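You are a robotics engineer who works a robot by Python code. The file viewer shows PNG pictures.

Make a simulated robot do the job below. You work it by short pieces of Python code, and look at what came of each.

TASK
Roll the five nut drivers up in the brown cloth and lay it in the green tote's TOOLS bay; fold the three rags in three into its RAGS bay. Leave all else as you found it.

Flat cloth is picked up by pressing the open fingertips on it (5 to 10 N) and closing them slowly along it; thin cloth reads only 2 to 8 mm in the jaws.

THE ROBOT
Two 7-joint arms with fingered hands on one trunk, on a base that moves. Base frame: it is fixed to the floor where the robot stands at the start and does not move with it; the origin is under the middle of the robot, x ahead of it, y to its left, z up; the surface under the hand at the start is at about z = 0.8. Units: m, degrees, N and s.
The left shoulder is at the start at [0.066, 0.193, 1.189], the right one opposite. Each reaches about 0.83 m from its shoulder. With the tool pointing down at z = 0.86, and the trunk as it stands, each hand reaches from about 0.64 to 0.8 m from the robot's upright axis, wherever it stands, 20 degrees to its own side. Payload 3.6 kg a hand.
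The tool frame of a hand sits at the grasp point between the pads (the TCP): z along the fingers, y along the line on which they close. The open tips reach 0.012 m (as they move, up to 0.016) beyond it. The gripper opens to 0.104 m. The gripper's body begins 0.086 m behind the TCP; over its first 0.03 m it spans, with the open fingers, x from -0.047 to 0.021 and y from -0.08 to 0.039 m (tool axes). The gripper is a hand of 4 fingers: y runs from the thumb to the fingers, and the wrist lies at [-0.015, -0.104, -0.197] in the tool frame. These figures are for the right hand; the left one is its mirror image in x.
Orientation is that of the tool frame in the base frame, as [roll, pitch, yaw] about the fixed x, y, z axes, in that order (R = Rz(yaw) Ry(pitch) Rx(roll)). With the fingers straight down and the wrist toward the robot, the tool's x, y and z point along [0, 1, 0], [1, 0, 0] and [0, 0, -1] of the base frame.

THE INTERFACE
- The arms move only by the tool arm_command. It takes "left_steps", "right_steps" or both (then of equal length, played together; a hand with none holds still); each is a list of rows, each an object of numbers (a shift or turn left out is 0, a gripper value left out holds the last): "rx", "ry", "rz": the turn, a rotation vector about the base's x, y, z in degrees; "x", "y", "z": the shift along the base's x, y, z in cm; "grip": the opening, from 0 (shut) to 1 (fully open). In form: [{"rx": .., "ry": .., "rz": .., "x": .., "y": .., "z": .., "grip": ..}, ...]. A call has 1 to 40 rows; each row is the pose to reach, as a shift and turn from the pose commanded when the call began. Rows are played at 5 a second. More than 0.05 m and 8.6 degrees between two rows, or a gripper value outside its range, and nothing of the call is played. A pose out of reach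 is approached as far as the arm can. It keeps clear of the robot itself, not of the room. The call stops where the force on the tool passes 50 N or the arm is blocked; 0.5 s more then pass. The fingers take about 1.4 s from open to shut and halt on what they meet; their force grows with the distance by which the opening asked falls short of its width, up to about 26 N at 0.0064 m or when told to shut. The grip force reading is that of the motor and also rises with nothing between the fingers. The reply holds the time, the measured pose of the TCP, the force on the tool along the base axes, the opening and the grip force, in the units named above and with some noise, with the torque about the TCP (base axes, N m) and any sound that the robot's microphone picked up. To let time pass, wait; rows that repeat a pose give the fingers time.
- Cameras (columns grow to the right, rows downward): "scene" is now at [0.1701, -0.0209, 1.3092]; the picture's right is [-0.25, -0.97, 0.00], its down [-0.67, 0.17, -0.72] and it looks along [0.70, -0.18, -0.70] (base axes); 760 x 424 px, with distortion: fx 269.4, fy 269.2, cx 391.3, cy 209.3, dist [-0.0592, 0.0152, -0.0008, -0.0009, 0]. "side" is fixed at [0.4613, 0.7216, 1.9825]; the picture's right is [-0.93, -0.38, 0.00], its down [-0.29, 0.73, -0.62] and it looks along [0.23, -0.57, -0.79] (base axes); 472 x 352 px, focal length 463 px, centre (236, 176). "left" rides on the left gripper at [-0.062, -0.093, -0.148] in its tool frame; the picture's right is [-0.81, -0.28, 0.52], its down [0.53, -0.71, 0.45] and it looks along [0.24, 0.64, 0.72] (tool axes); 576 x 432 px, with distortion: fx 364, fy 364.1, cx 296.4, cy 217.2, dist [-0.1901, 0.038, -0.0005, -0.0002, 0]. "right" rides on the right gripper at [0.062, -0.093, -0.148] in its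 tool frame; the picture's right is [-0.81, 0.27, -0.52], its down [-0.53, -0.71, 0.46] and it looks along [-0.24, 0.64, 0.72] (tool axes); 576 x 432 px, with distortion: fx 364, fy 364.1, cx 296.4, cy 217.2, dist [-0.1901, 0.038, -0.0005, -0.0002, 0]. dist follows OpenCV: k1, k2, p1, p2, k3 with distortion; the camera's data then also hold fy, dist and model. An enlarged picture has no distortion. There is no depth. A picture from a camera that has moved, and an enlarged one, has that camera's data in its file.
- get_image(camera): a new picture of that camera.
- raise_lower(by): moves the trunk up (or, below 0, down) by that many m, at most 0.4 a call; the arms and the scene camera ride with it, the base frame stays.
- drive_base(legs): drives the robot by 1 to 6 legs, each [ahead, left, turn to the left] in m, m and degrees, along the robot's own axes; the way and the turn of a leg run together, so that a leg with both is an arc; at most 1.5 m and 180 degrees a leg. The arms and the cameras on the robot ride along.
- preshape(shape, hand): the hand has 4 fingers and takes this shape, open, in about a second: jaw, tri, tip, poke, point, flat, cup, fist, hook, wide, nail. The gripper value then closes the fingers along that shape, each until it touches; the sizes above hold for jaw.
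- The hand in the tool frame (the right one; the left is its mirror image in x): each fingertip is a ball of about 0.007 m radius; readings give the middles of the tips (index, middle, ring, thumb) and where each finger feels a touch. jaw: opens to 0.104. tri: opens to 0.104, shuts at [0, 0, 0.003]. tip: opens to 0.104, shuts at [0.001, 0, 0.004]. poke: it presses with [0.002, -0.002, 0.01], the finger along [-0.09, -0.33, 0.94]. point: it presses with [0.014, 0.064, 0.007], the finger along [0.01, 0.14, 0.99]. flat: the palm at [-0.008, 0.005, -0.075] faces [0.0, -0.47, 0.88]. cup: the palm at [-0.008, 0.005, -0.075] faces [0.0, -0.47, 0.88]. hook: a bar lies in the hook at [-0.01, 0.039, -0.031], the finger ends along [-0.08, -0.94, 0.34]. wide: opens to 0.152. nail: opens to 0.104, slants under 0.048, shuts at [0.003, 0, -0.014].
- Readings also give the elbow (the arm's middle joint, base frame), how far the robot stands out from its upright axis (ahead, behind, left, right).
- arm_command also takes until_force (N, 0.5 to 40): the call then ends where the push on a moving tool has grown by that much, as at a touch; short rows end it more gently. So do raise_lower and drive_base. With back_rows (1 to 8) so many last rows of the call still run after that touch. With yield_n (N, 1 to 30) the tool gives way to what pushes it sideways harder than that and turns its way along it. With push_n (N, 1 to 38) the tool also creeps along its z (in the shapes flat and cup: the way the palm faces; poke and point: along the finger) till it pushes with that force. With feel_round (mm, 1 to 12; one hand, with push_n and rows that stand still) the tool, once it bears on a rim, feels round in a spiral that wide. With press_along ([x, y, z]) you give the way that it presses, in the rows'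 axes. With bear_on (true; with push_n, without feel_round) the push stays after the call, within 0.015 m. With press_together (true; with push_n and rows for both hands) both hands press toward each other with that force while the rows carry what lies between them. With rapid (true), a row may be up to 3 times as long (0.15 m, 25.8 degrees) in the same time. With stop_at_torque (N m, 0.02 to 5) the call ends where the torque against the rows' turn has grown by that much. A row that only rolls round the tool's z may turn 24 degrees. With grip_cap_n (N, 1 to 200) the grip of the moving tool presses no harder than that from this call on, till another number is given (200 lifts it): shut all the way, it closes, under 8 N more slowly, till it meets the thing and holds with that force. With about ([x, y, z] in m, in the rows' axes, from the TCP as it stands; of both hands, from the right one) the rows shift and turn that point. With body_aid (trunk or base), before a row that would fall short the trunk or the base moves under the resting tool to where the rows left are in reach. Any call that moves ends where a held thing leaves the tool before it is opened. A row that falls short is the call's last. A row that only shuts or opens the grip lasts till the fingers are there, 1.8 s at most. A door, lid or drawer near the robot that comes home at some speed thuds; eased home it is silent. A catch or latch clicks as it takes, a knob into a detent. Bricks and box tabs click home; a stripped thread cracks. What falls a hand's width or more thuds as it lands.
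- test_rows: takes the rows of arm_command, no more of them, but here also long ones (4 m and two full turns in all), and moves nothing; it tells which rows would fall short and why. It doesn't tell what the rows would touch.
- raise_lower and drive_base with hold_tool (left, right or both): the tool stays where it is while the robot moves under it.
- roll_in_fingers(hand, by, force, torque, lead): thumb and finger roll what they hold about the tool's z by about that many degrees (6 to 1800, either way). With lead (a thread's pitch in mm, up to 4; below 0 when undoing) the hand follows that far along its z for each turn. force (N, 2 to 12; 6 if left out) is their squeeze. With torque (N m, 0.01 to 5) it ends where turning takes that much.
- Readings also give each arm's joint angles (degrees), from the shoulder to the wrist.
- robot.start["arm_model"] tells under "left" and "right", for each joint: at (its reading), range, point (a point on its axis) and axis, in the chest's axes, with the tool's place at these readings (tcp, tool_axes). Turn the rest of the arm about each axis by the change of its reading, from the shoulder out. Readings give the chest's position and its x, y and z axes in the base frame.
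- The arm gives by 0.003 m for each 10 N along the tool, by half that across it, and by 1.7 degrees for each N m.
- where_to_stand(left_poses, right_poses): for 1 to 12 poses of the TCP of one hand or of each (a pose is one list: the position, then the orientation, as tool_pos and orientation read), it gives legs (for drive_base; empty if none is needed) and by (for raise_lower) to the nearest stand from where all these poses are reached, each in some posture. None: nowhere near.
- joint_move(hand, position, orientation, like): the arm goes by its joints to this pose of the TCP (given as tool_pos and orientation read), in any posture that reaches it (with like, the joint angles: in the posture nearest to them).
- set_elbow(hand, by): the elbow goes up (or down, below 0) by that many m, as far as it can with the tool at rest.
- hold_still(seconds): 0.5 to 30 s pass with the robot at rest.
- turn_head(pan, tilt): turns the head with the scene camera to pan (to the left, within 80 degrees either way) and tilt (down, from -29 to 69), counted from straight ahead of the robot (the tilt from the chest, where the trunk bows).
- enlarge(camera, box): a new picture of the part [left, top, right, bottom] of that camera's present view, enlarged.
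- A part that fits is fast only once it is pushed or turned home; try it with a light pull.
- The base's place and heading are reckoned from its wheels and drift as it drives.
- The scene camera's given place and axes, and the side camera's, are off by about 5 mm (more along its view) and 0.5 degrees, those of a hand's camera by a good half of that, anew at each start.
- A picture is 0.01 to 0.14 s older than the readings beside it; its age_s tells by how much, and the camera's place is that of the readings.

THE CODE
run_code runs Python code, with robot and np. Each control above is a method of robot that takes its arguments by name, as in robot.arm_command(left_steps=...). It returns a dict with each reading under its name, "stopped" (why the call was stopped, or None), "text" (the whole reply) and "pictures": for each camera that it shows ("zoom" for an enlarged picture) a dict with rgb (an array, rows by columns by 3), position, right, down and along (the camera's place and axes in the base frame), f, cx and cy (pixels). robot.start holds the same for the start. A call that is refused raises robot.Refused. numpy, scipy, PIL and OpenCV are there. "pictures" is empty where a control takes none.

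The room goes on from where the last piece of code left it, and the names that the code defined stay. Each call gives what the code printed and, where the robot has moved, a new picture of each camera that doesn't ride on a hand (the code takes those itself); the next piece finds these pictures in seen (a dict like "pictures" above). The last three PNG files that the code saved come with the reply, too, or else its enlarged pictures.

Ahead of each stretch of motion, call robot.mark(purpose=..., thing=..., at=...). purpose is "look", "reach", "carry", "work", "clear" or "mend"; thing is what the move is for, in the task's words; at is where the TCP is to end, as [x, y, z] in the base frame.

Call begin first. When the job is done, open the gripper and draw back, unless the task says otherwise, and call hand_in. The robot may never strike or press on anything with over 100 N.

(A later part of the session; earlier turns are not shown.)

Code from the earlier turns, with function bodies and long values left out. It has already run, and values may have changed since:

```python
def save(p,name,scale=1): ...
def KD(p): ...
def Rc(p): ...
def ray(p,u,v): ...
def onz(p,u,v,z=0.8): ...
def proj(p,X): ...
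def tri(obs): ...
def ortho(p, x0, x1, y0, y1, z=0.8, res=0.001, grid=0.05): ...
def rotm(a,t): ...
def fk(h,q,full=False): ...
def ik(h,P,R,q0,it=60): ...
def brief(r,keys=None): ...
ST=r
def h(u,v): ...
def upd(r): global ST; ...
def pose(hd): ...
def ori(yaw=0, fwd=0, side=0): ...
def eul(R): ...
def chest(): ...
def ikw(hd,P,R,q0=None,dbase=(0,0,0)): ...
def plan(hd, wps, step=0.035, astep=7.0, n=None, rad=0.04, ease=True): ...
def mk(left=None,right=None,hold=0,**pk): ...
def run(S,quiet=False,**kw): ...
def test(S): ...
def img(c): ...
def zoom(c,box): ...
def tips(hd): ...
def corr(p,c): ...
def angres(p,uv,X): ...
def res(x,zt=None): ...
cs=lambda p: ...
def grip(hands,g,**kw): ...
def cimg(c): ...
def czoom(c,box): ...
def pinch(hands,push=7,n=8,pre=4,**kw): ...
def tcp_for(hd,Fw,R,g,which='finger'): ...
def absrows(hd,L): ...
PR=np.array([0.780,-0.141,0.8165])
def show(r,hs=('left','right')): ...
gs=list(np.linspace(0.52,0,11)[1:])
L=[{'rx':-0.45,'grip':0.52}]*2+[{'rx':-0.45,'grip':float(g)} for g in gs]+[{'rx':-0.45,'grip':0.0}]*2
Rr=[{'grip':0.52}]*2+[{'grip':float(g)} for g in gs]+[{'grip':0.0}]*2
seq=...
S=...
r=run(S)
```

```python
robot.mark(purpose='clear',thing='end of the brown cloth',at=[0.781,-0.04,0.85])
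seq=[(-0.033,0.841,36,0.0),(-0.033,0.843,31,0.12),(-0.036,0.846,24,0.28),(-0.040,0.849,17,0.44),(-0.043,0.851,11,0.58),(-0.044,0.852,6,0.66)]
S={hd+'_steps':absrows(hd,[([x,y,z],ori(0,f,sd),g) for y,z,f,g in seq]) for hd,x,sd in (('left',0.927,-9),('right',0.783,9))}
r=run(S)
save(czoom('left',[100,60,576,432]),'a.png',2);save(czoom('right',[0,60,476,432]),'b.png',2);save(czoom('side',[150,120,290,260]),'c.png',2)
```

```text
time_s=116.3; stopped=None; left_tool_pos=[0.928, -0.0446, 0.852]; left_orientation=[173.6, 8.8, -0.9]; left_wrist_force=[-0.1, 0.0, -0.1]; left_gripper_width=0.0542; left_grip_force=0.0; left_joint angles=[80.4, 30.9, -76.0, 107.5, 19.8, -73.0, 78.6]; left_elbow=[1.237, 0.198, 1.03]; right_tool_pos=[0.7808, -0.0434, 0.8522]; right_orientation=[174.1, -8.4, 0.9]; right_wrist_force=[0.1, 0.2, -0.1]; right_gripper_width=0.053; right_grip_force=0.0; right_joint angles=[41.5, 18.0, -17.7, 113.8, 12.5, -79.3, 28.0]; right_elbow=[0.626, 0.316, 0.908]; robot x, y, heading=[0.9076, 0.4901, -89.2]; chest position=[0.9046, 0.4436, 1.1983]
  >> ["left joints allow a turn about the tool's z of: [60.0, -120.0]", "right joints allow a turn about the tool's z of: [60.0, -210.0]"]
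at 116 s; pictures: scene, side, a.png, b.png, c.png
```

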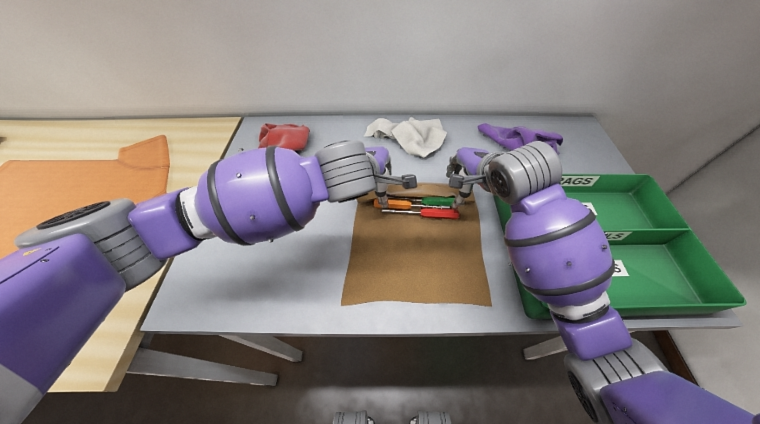

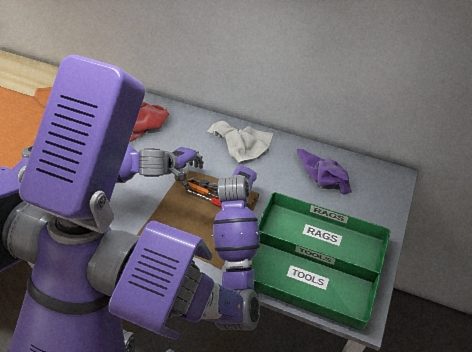

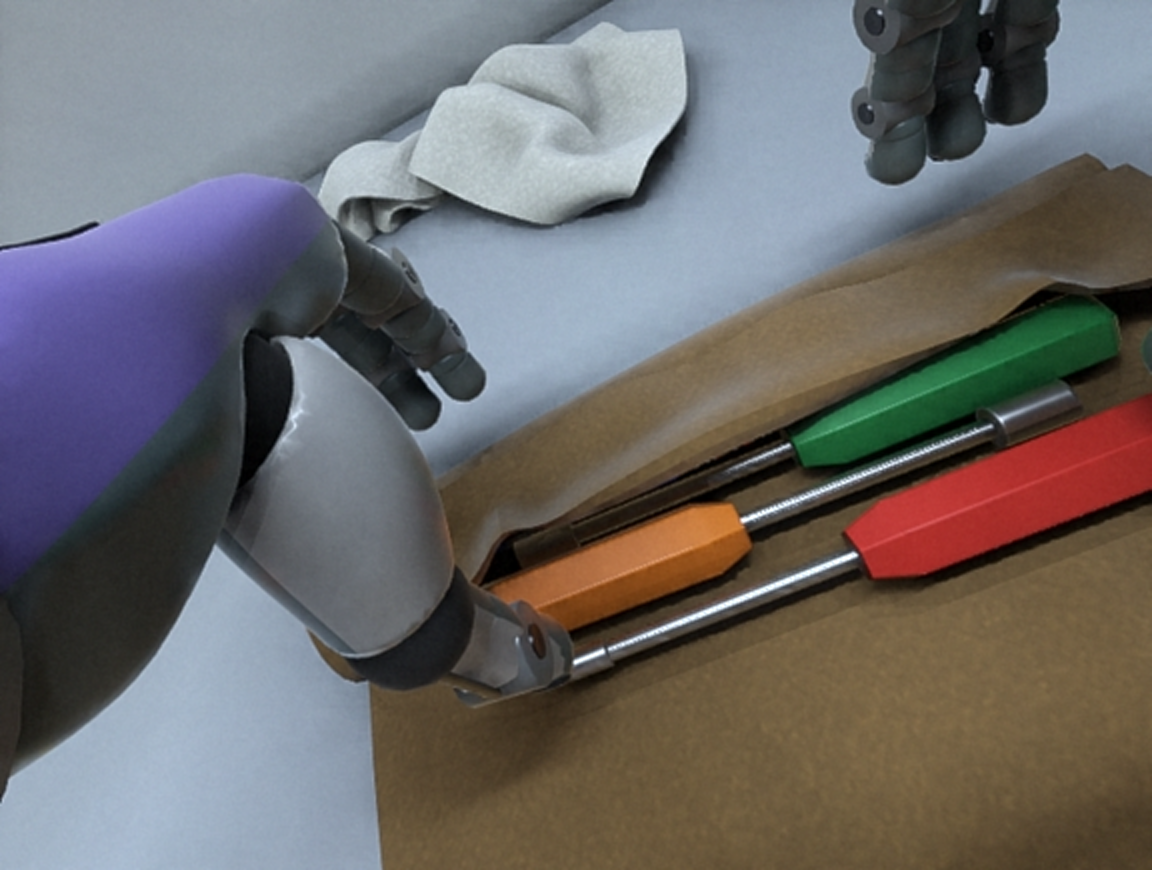

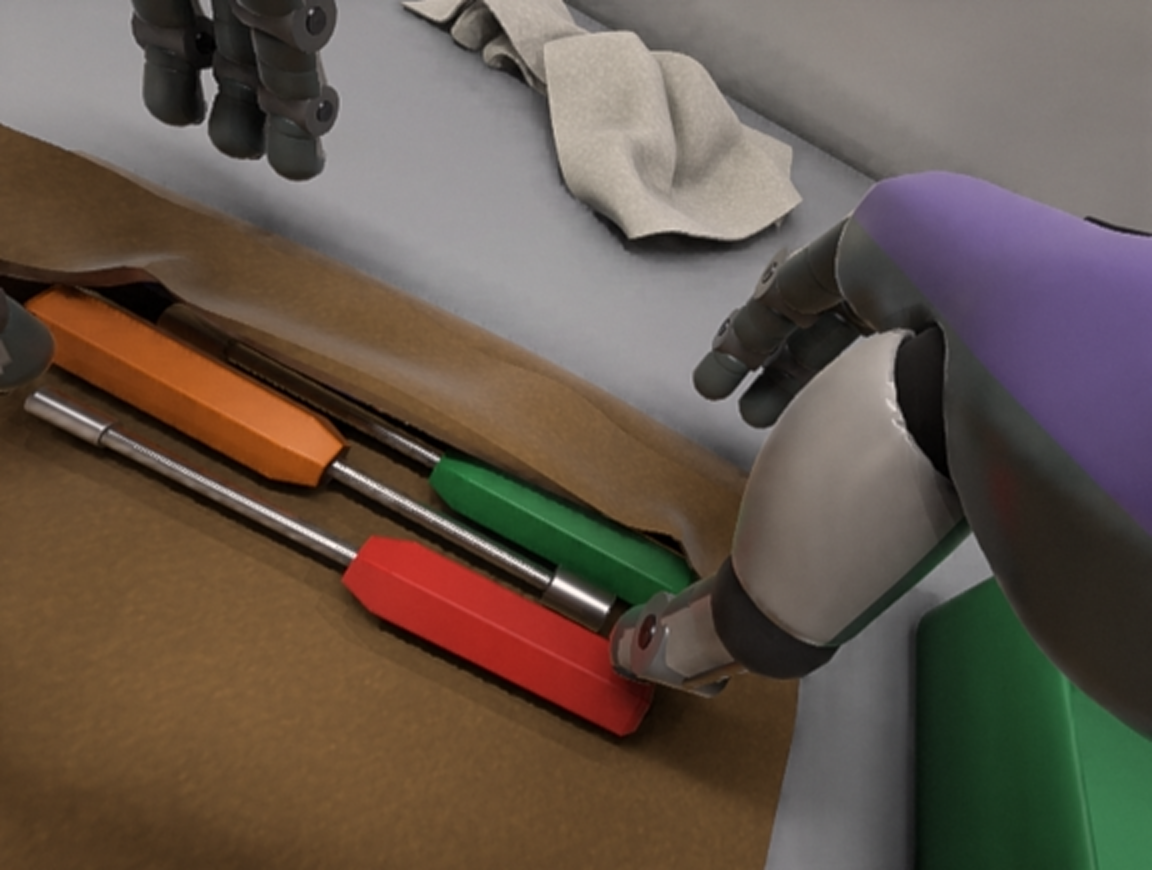

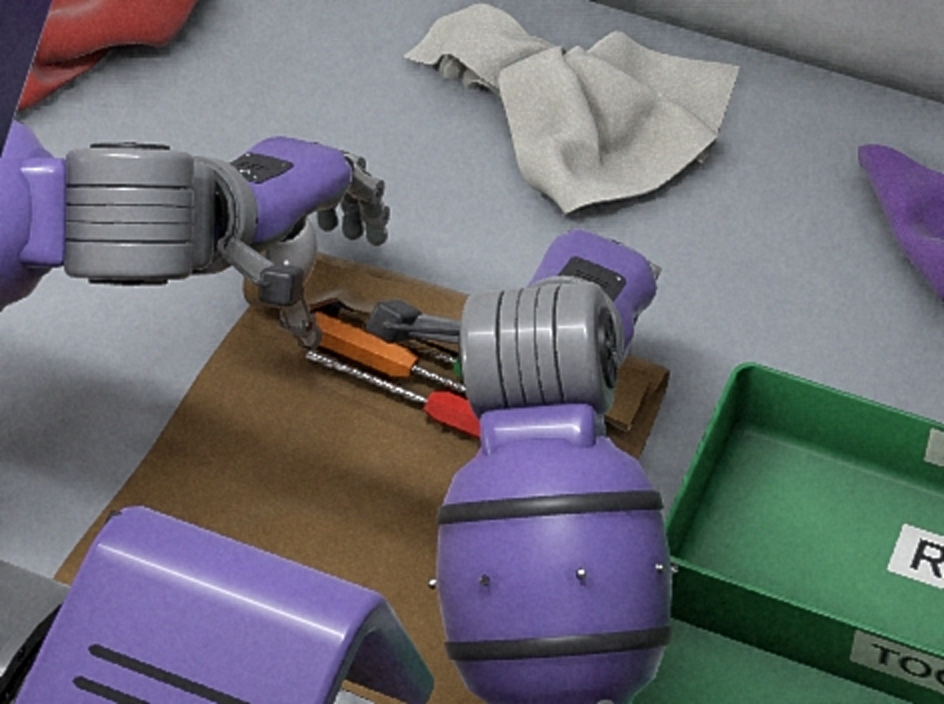

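```python
za=czoom('left',[330,80,576,270]);save(za,'a.png',2)
zb=czoom('right',[0,100,246,290]);save(zb,'b.png',2)
zc=czoom('scene',[345,165,490,235]);save(zc,'c.png',2)
print(tips('left'),tips('right'))
```

```text
[[ 0.9209 -0.0819  0.8533]
 [ 0.9386 -0.0819  0.8504]
 [ 0.9557 -0.0812  0.8506]
 [ 0.9273 -0.008   0.8451]] [[ 0.7872 -0.0801  0.8522]
 [ 0.7705 -0.0798  0.8501]
 [ 0.7531 -0.0813  0.8506]
 [ 0.7807 -0.0075  0.8456]]
at 116 s; pictures: a.png, b.png, c.png
```

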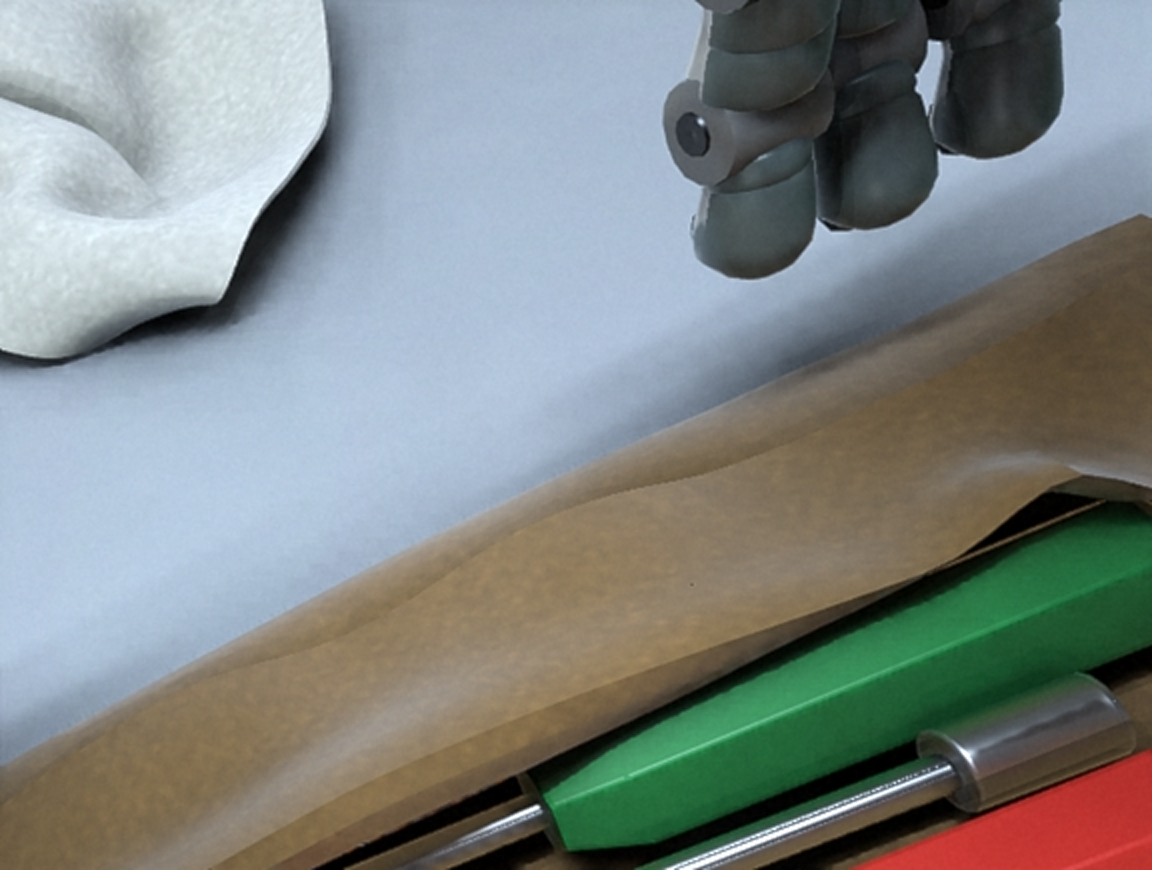

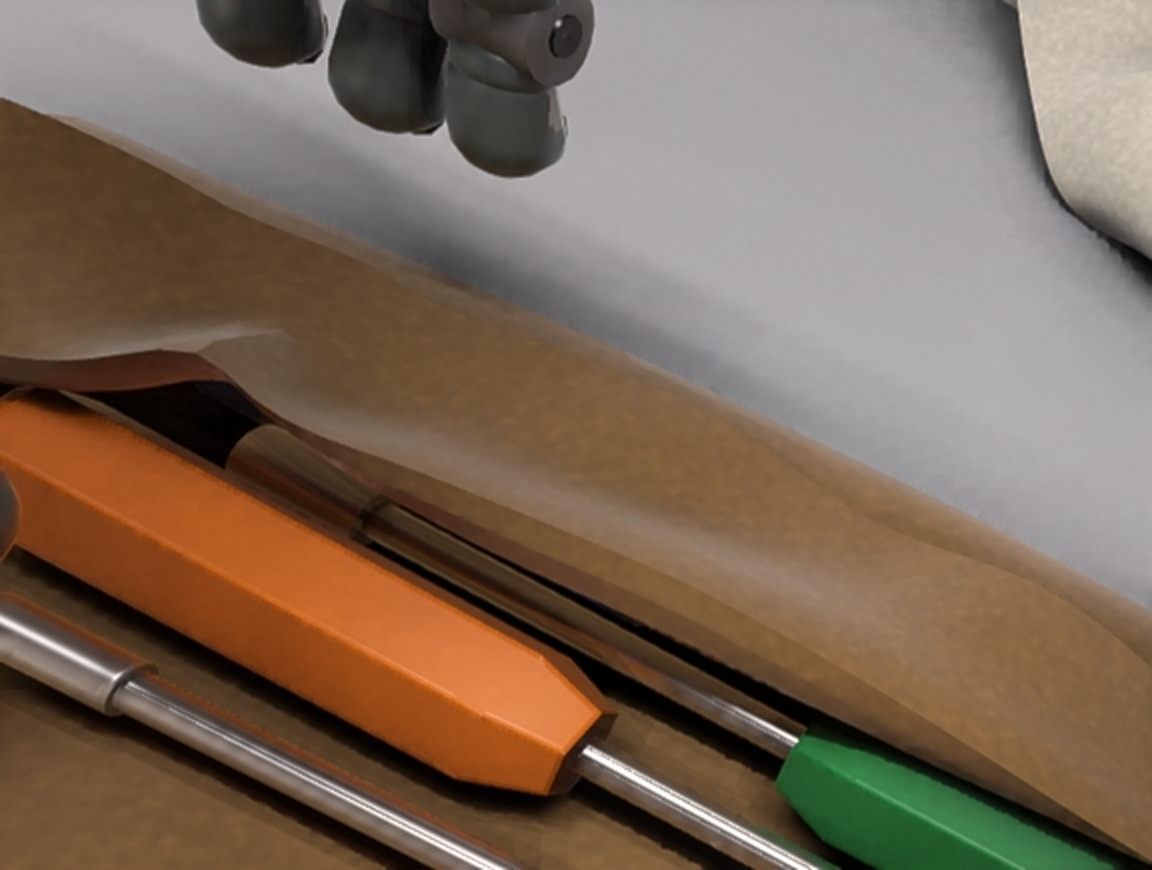

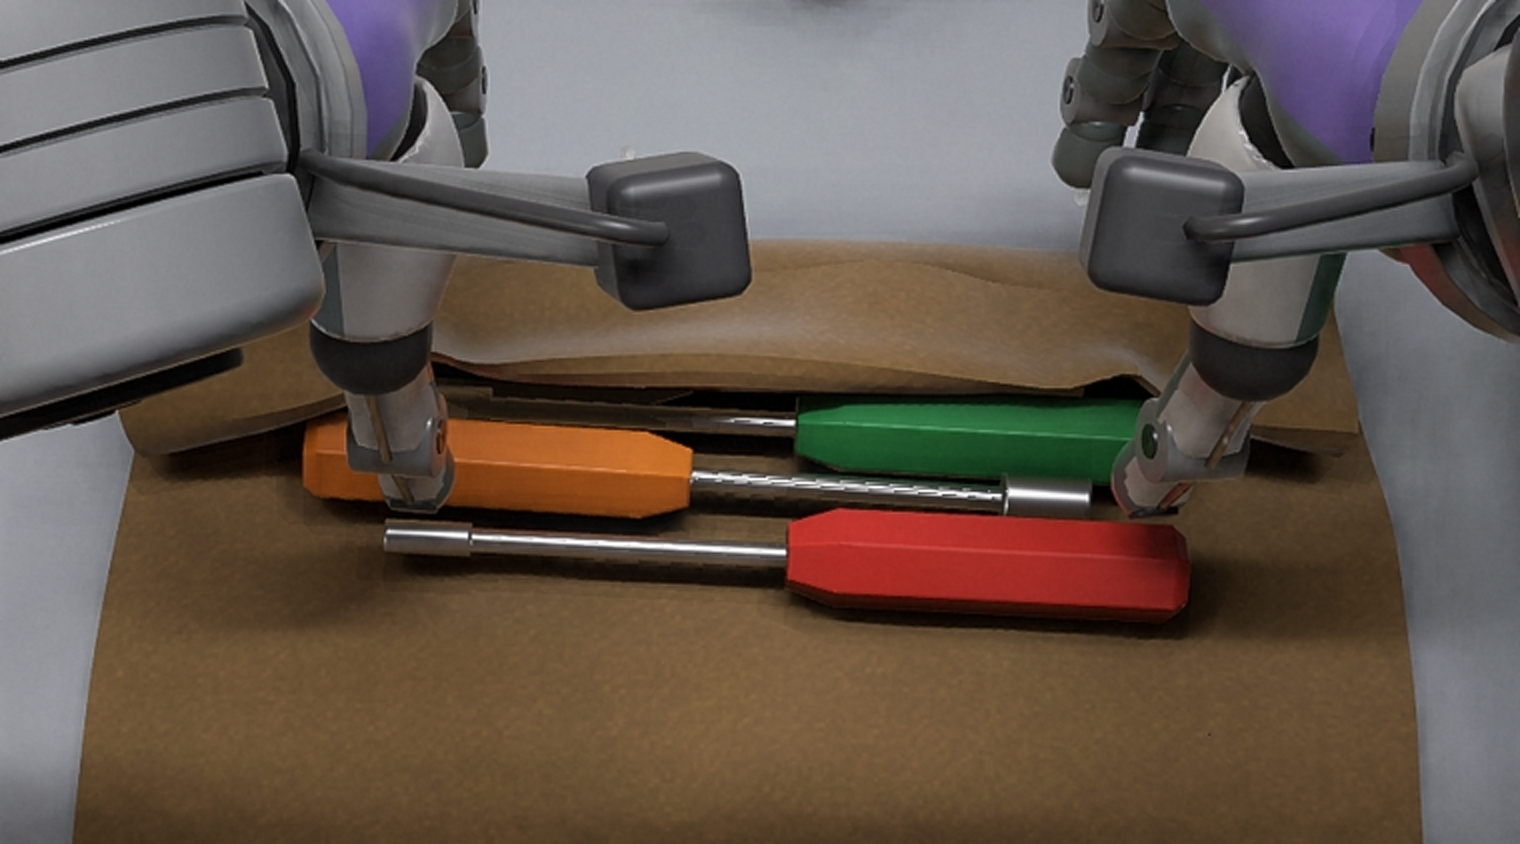

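```python
robot.mark(purpose='mend',thing='unfold the hem of the brown cloth',at=[0.745,-0.10,0.85])
RL=ori(0,18,0);RR=ori(0,18,0)
PL=tcp_for('left',[0.978,-0.070,0.842],RL,0.4,'thumb');PR=tcp_for('right',[0.745,-0.068,0.842],RR,0.4,'thumb');print(PL,PR)
S=mk(left=[(PL,RL,0.4)],right=[(PR,RR,0.4)],step=0.025,rad=0.02);r=run(S);print(tips('left')[3],tips('right')[3])
za=czoom('left',[200,200,446,400]);save(za,'a.png',2)
zb=czoom('right',[130,200,376,400]);save(zb,'b.png',2)
zc=czoom('scene',[345,160,490,230]);save(zc,'c.png',2)
```

```text
[ 0.978  -0.0955  0.8534] [ 0.745  -0.0935  0.8534]
time_s=117.7; stopped=None; left_tool_pos=[0.9786, -0.0956, 0.8532]; left_orientation=[162.2, -0.1, -0.1]; left_wrist_force=[-0.9, -0.4, 0.0]; left_gripper_width=0.0451; left_grip_force=1.9; left_joint angles=[81.7, 33.1, -79.4, 103.0, 6.8, -69.8, 78.2]; left_elbow=[1.248, 0.2, 1.036]; right_tool_pos=[0.7447, -0.0939, 0.8528]; right_orientation=[162.3, -0.1, 0.3]; right_wrist_force=[-0.1, 0.2, 0.3]; right_gripper_width=0.0427; right_grip_force=0.0; right_joint angles=[42.0, 19.7, -18.9, 108.0, 2.4, -65.3, 26.3]; right_elbow=[0.618, 0.314, 0.911]; robot x, y, heading=[0.9076, 0.4901, -89.2]; chest position=[0.9046, 0.4435, 1.198]
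  >> ["left joints allow a turn about the tool's z of: [60.0, -160.0]", "right joints allow a turn about the tool's z of: [190.0, -220.0]"]
[ 0.9785 -0.0668  0.8416] [ 0.7452 -0.0653  0.8401]
at 118 s; pictures: scene, side, a.png, b.png, c.png
```

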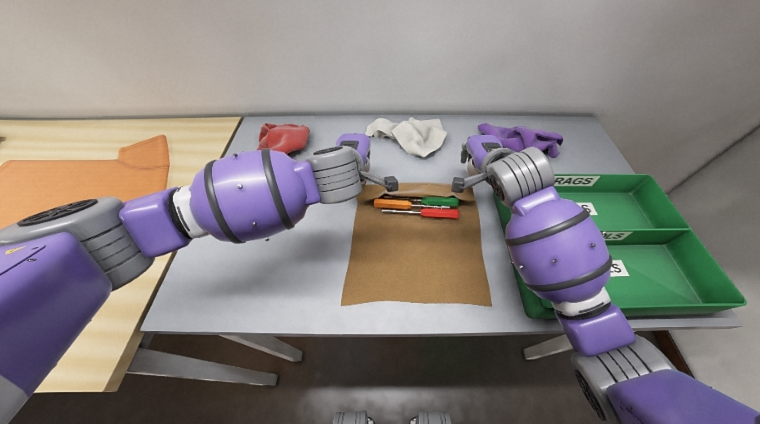

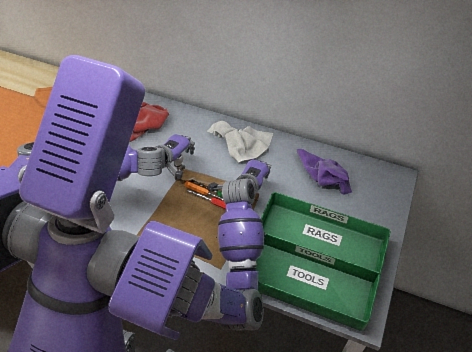

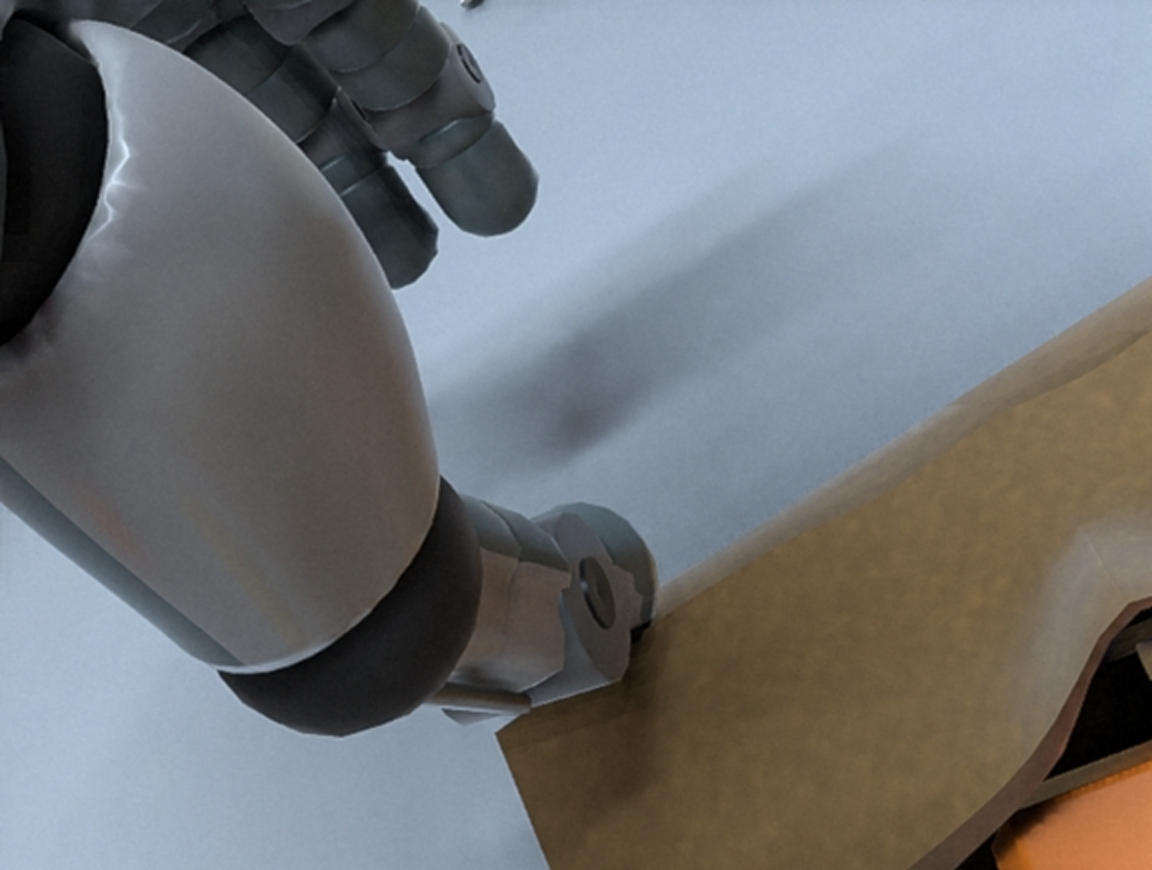

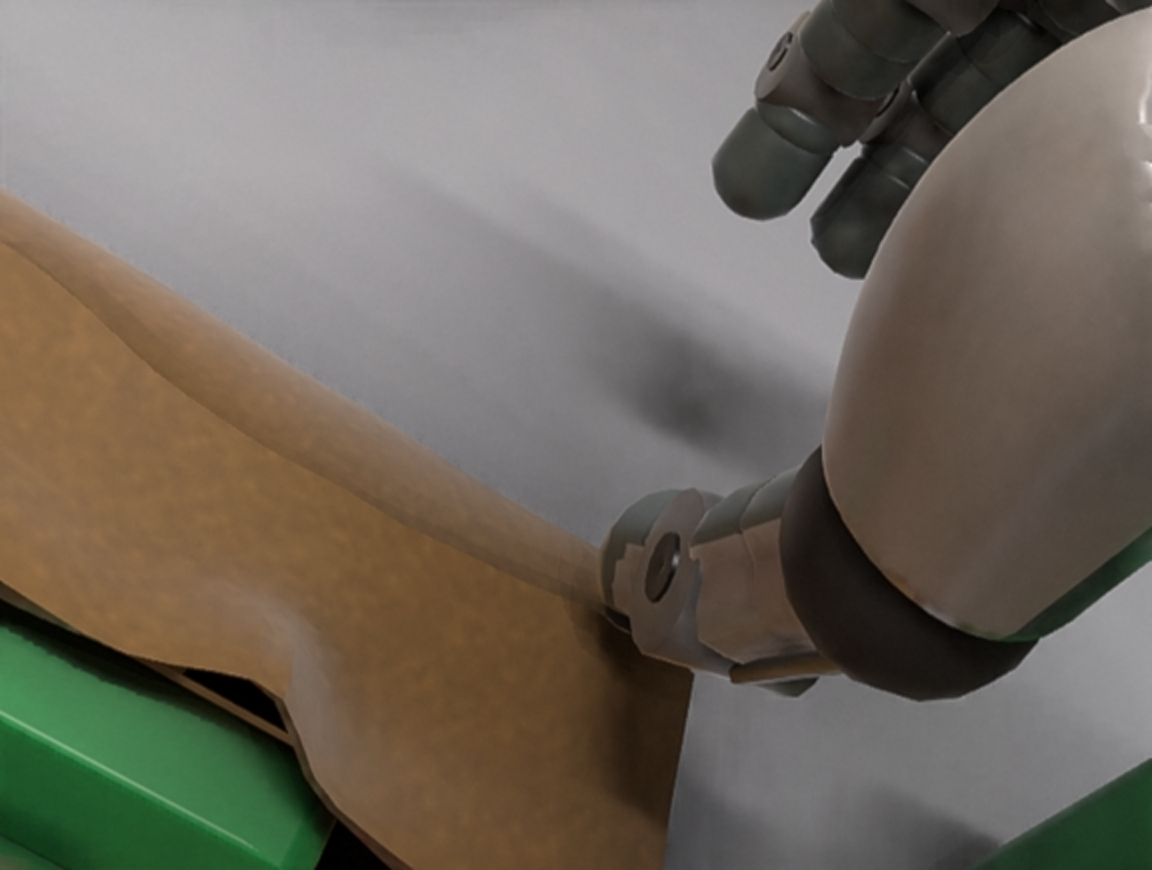

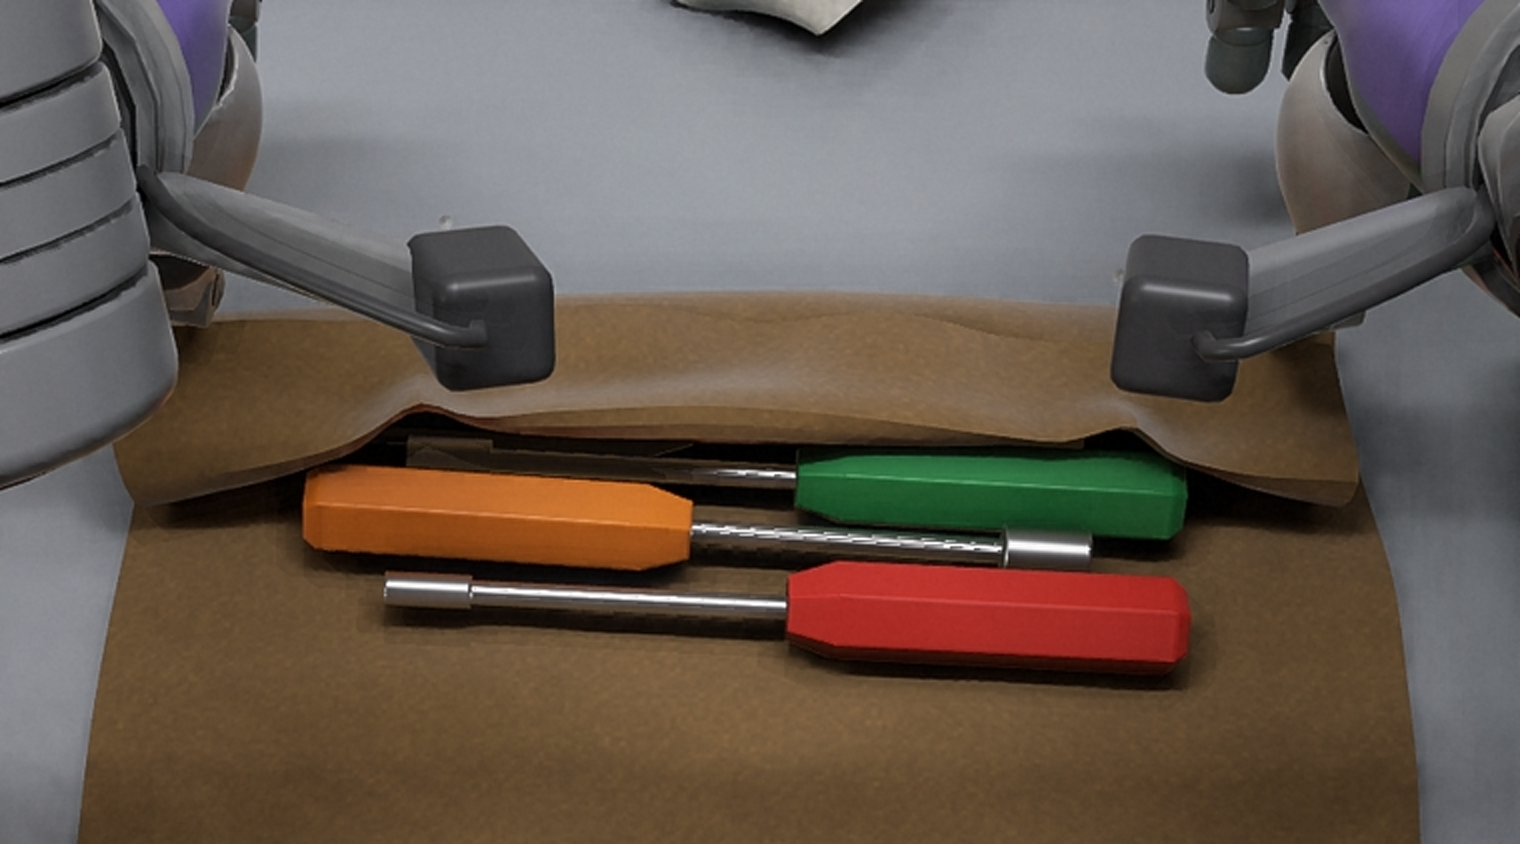

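```python
print(tri([(za,*h(1135,600)),(zc,*h(425,405))]),tri([(zb,*h(283,695)),(zc,*h(1130,429))]))
zb2=czoom('right',[200,300,400,432]);za2=czoom('left',[230,300,430,432]);save(za2,'a.png',2);save(zb2,'b.png',2)
for z in (0.81,0.82,0.826):
    print(z,'L corner',onz(za,*h(497,735),z),'L edge',onz(za,*h(670,612),z),'R edge',onz(zb,*h(570,598),z),'R corner sc',onz(zc,*h(1335,345),z),'R apex',onz(zc,*h(1355,490),z),'L apex',onz(zc,*h(135,500),z))
print(onz(zc,*h(1183,625),0.8115),onz(zc,*h(428,590),0.8115))
```

```text
(array([ 0.9264, -0.0404,  0.8367]), [0.0008, 0.0008]) (array([ 0.7764, -0.0422,  0.828 ]), [0.0006, 0.0006])
0.81 L corner [ 1.0095 -0.078   0.81  ] L edge [ 0.981  -0.0824  0.81  ] R edge [ 0.742  -0.0814  0.81  ] R corner sc [ 0.7232 -0.081   0.81  ] R apex [ 0.7254 -0.0404  0.81  ] L apex [ 0.9886 -0.0346  0.81  ]
0.82 L corner [ 1.0038 -0.0707  0.82  ] L edge [ 0.9771 -0.0748  0.82  ] R edge [ 0.746  -0.0737  0.82  ] R corner sc [ 0.727  -0.0726  0.82  ] R apex [ 0.7292 -0.0329  0.82  ] L apex [ 0.9869 -0.0272  0.82  ]
0.826 L corner [ 1.0004 -0.0663  0.826 ] L edge [ 0.9747 -0.0702  0.826 ] R edge [ 0.7484 -0.0691  0.826 ] R corner sc [ 0.7293 -0.0676  0.826 ] R apex [ 0.7314 -0.0284  0.826 ] L apex [ 0.9859 -0.0228  0.826 ]
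[ 0.7675 -0.0038  0.8115] [ 0.9248 -0.0107  0.8115]
at 118 s; pictures: a.png, b.png
```

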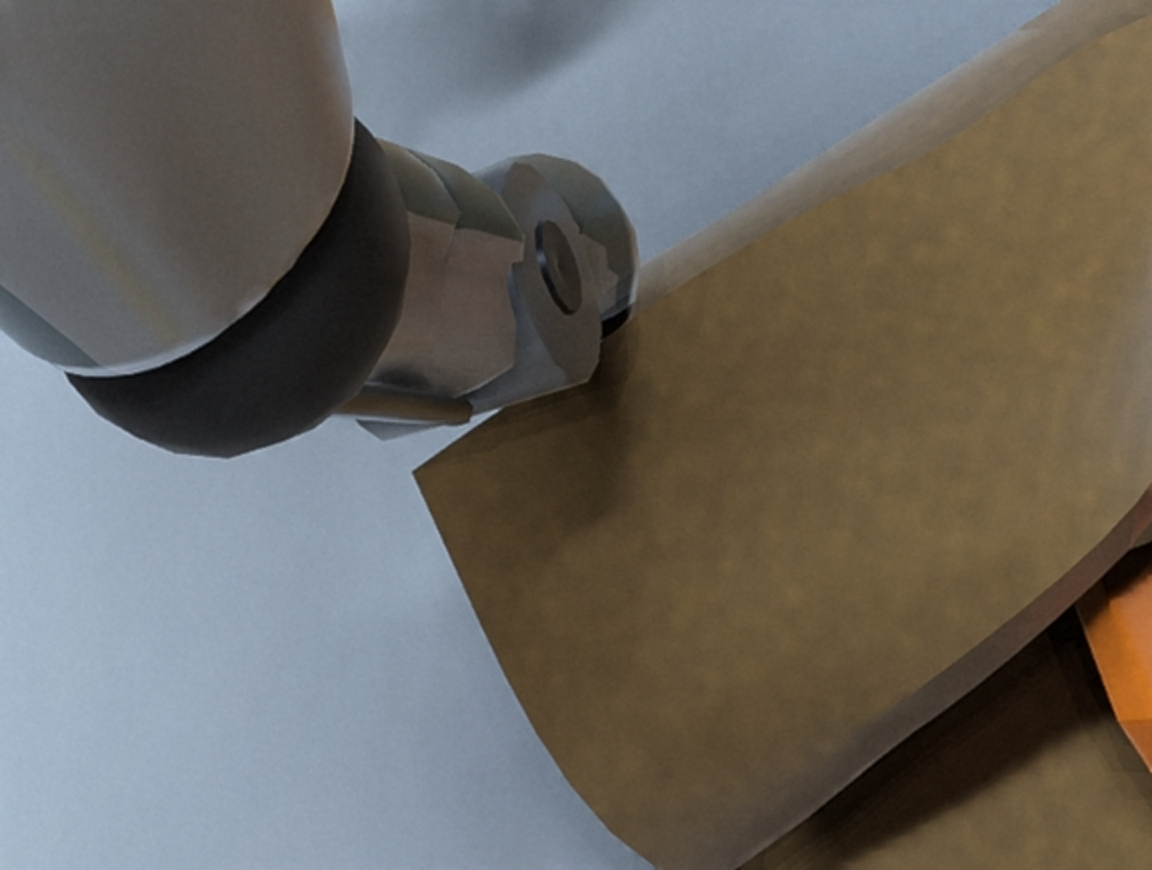

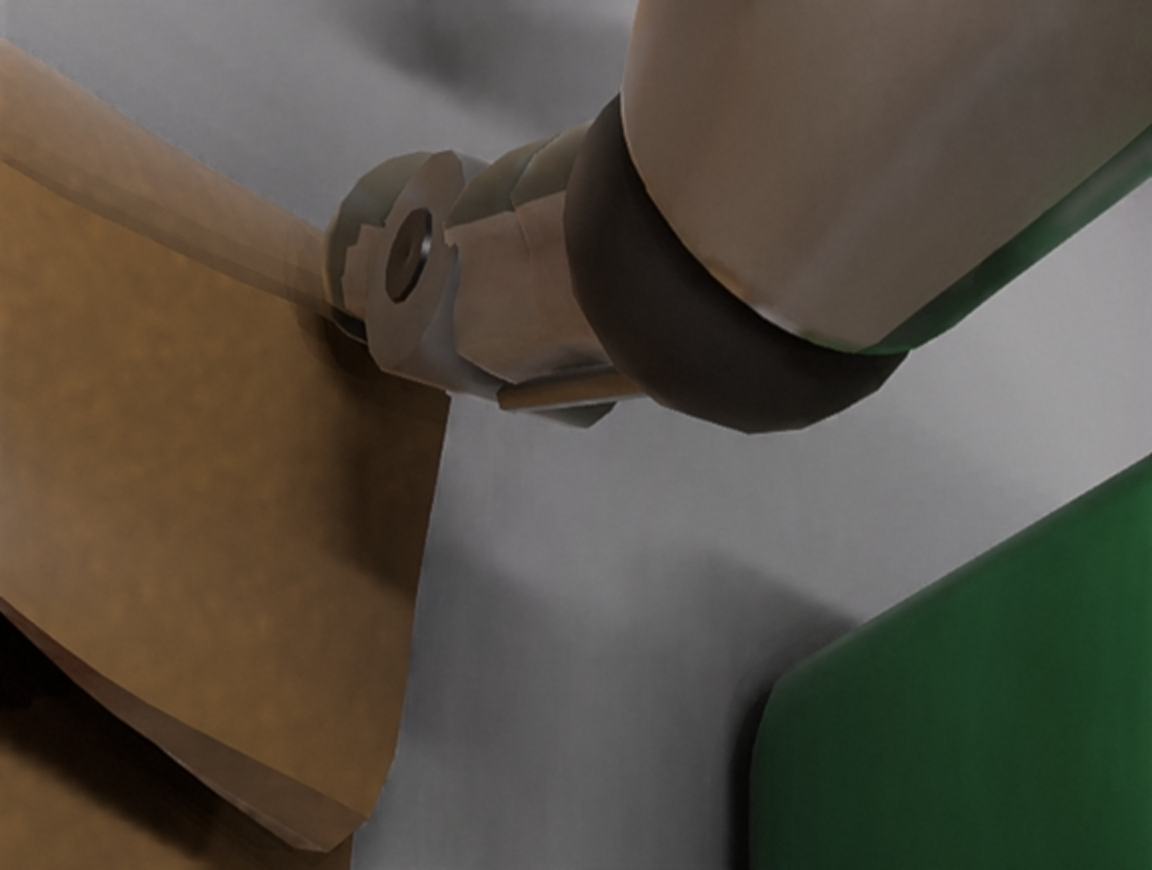

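```python
def tcp_thumb(hd,W,R):
    return np.array(W)-R@np.array(ST[hd+'_fingertips'][3])
S=mk(left=[(tcp_thumb('left',[0.980,-0.063,0.828],RL),),(tcp_thumb('left',[0.980,-0.063,0.816],RL),)],right=[(tcp_thumb('right',[0.742,-0.063,0.828],RR),),(tcp_thumb('right',[0.742,-0.063,0.816],RR),)],step=0.008,rad=0.0)
r=run(S,quiet=True);show(r)
rows=[{}]*3+[{'y':0.6*(i+1)} for i in range(6)]
rows=[dict(x=0.0,**a) for a in rows]
r=run({'left_steps':rows,'right_steps':rows},push_n=3,quiet=True);show(r);print(tips('left')[3],tips('right')[3])
save(czoom('left',[200,130,576,432]),'a.png',2);save(czoom('right',[0,130,376,432]),'b.png',2)
zc=czoom('scene',[345,160,490,230]);save(zc,'c.png',2)
```

```text
left F [-0.8, -0.5, 0.0] T [0.05, -0.09, 0.09] touch None w 0.042 gf 0.0 ori [162.2, -0.1, -0.1] pos [0.9798, -0.0916, 0.8274]
right F [0.1, 0.3, 0.1] T [-0.04, 0.01, 0.0] touch None w 0.0408 gf 0.1 ori [162.3, -0.1, 0.3] pos [0.7427, -0.0917, 0.829]
left F [-1.6, -3.1, 8.1] T [0.22, -0.09, 0.11] touch None w 0.0403 gf 0.1 ori [162.0, 0.1, 0.0] pos [0.9799, -0.0597, 0.822]
right F [0.7, -1.9, 5.3] T [0.07, -0.03, 0.0] touch None w 0.0408 gf 0.1 ori [162.2, -0.2, 0.4] pos [0.7426, -0.0587, 0.8218]
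[ 0.9787 -0.037   0.8117] [ 0.7443 -0.0353  0.8115]
at 123 s; pictures: scene, side, a.png, b.png, c.png
```

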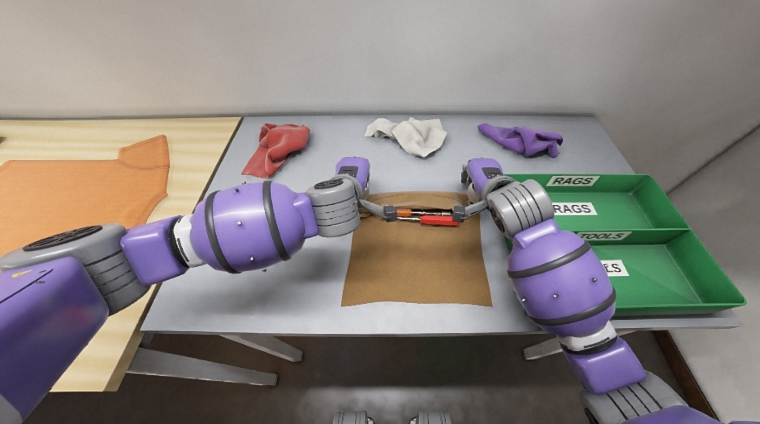

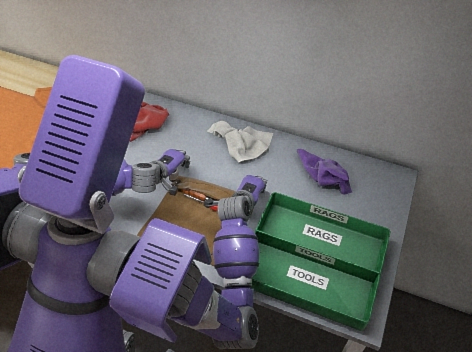

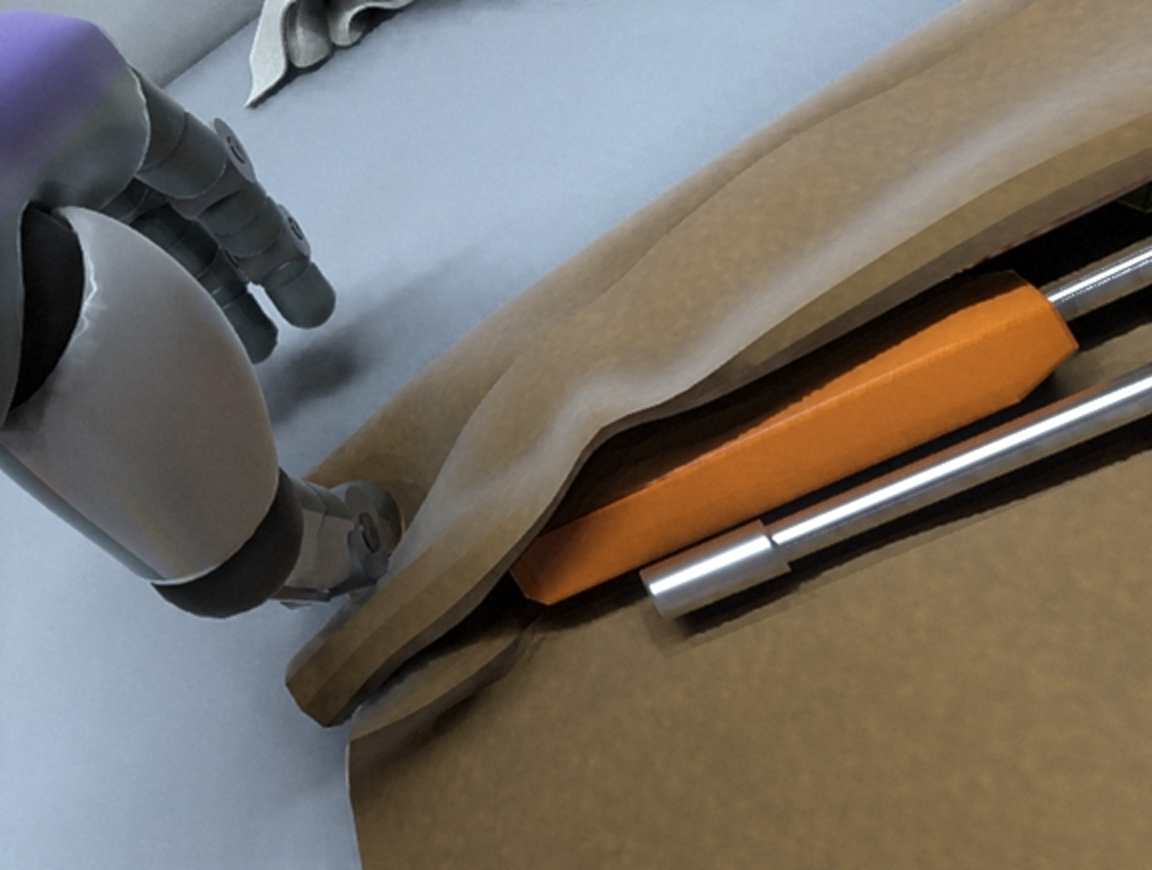

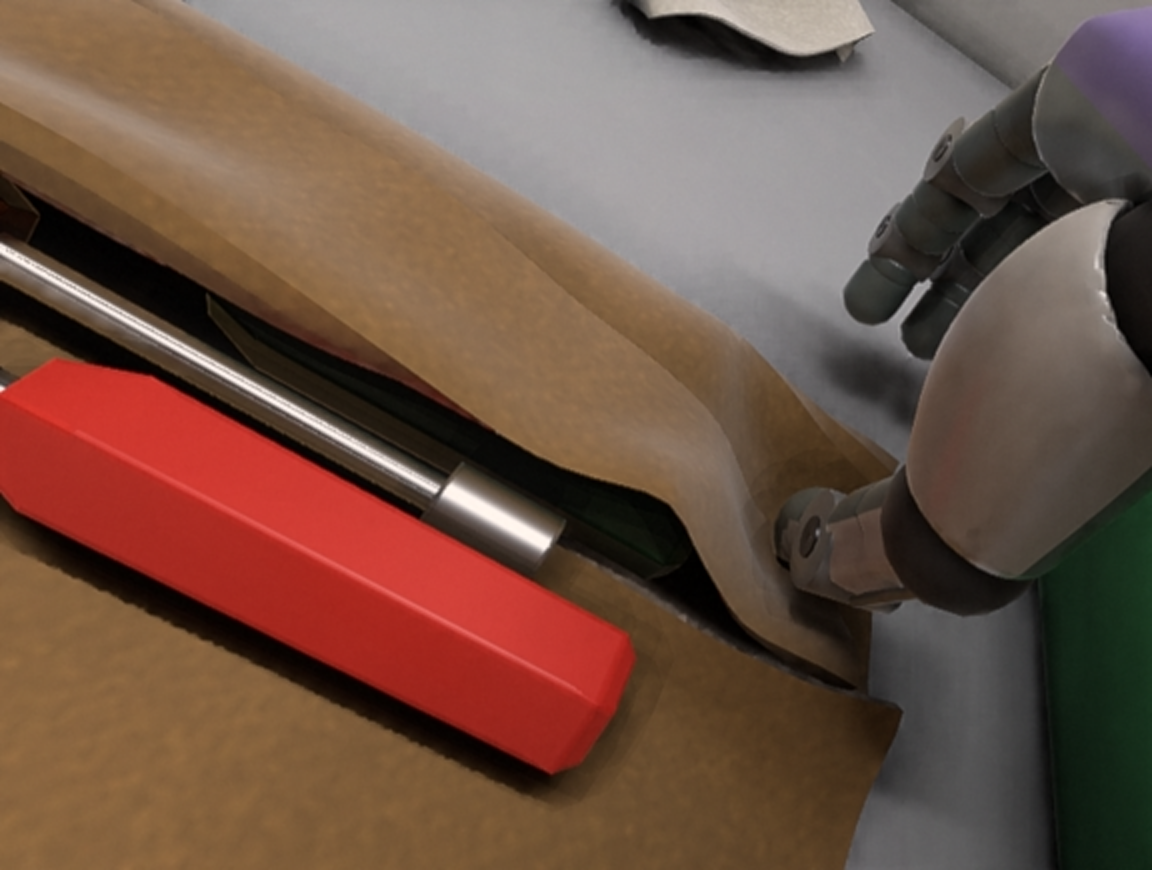

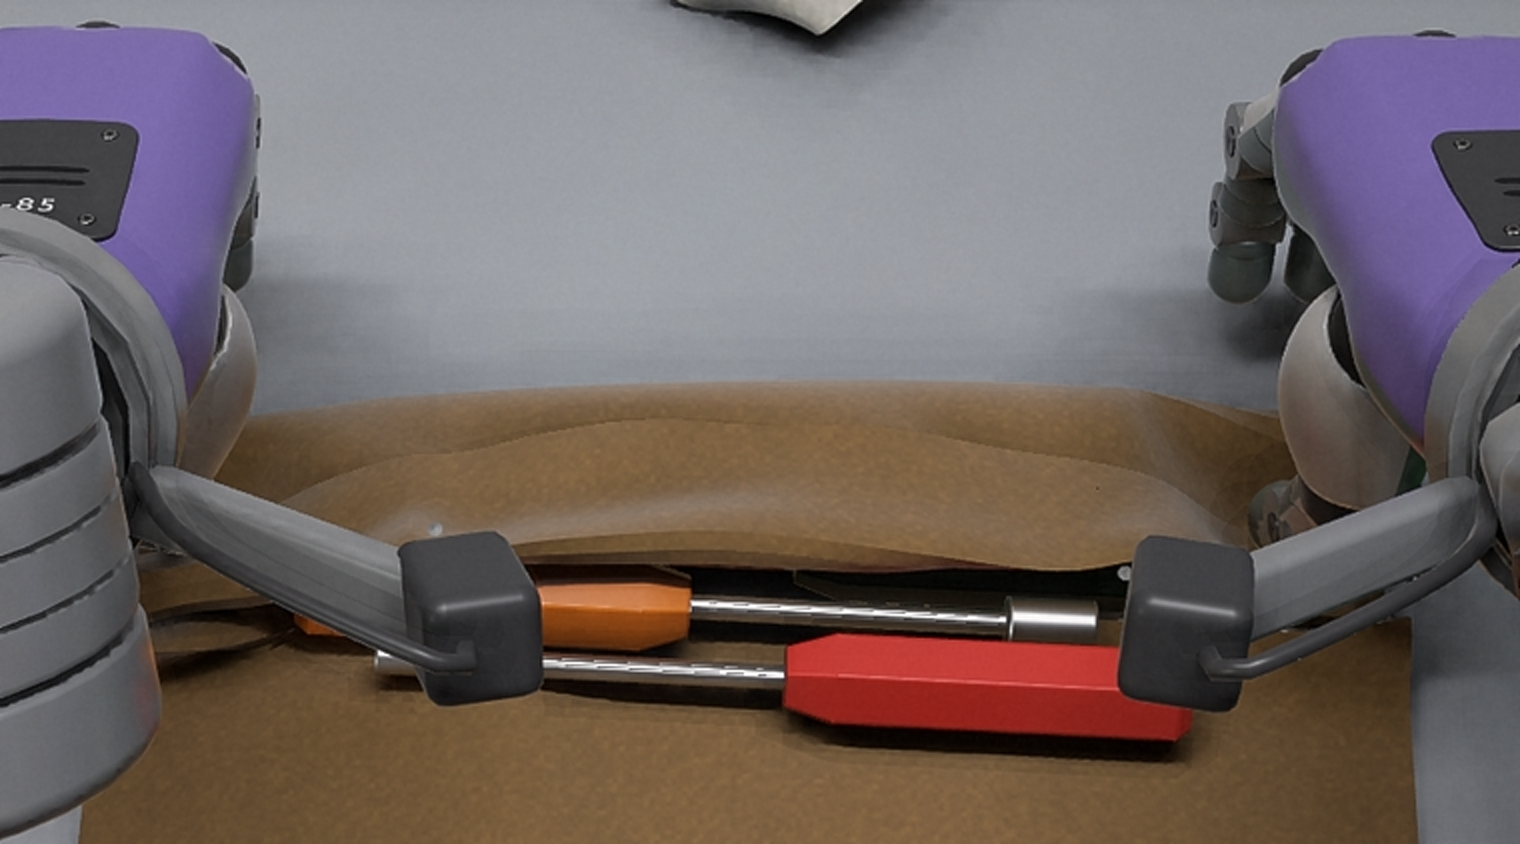

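```python
za=czoom('left',[270,230,420,380]);save(za,'a.png',2)
zb=czoom('right',[170,220,320,380]);save(zb,'b.png',2)
zs=czoom('side',[165,165,265,235]);save(zs,'c.png',2)
```

```text
at 123 s; pictures: a.png, b.png, c.png
```

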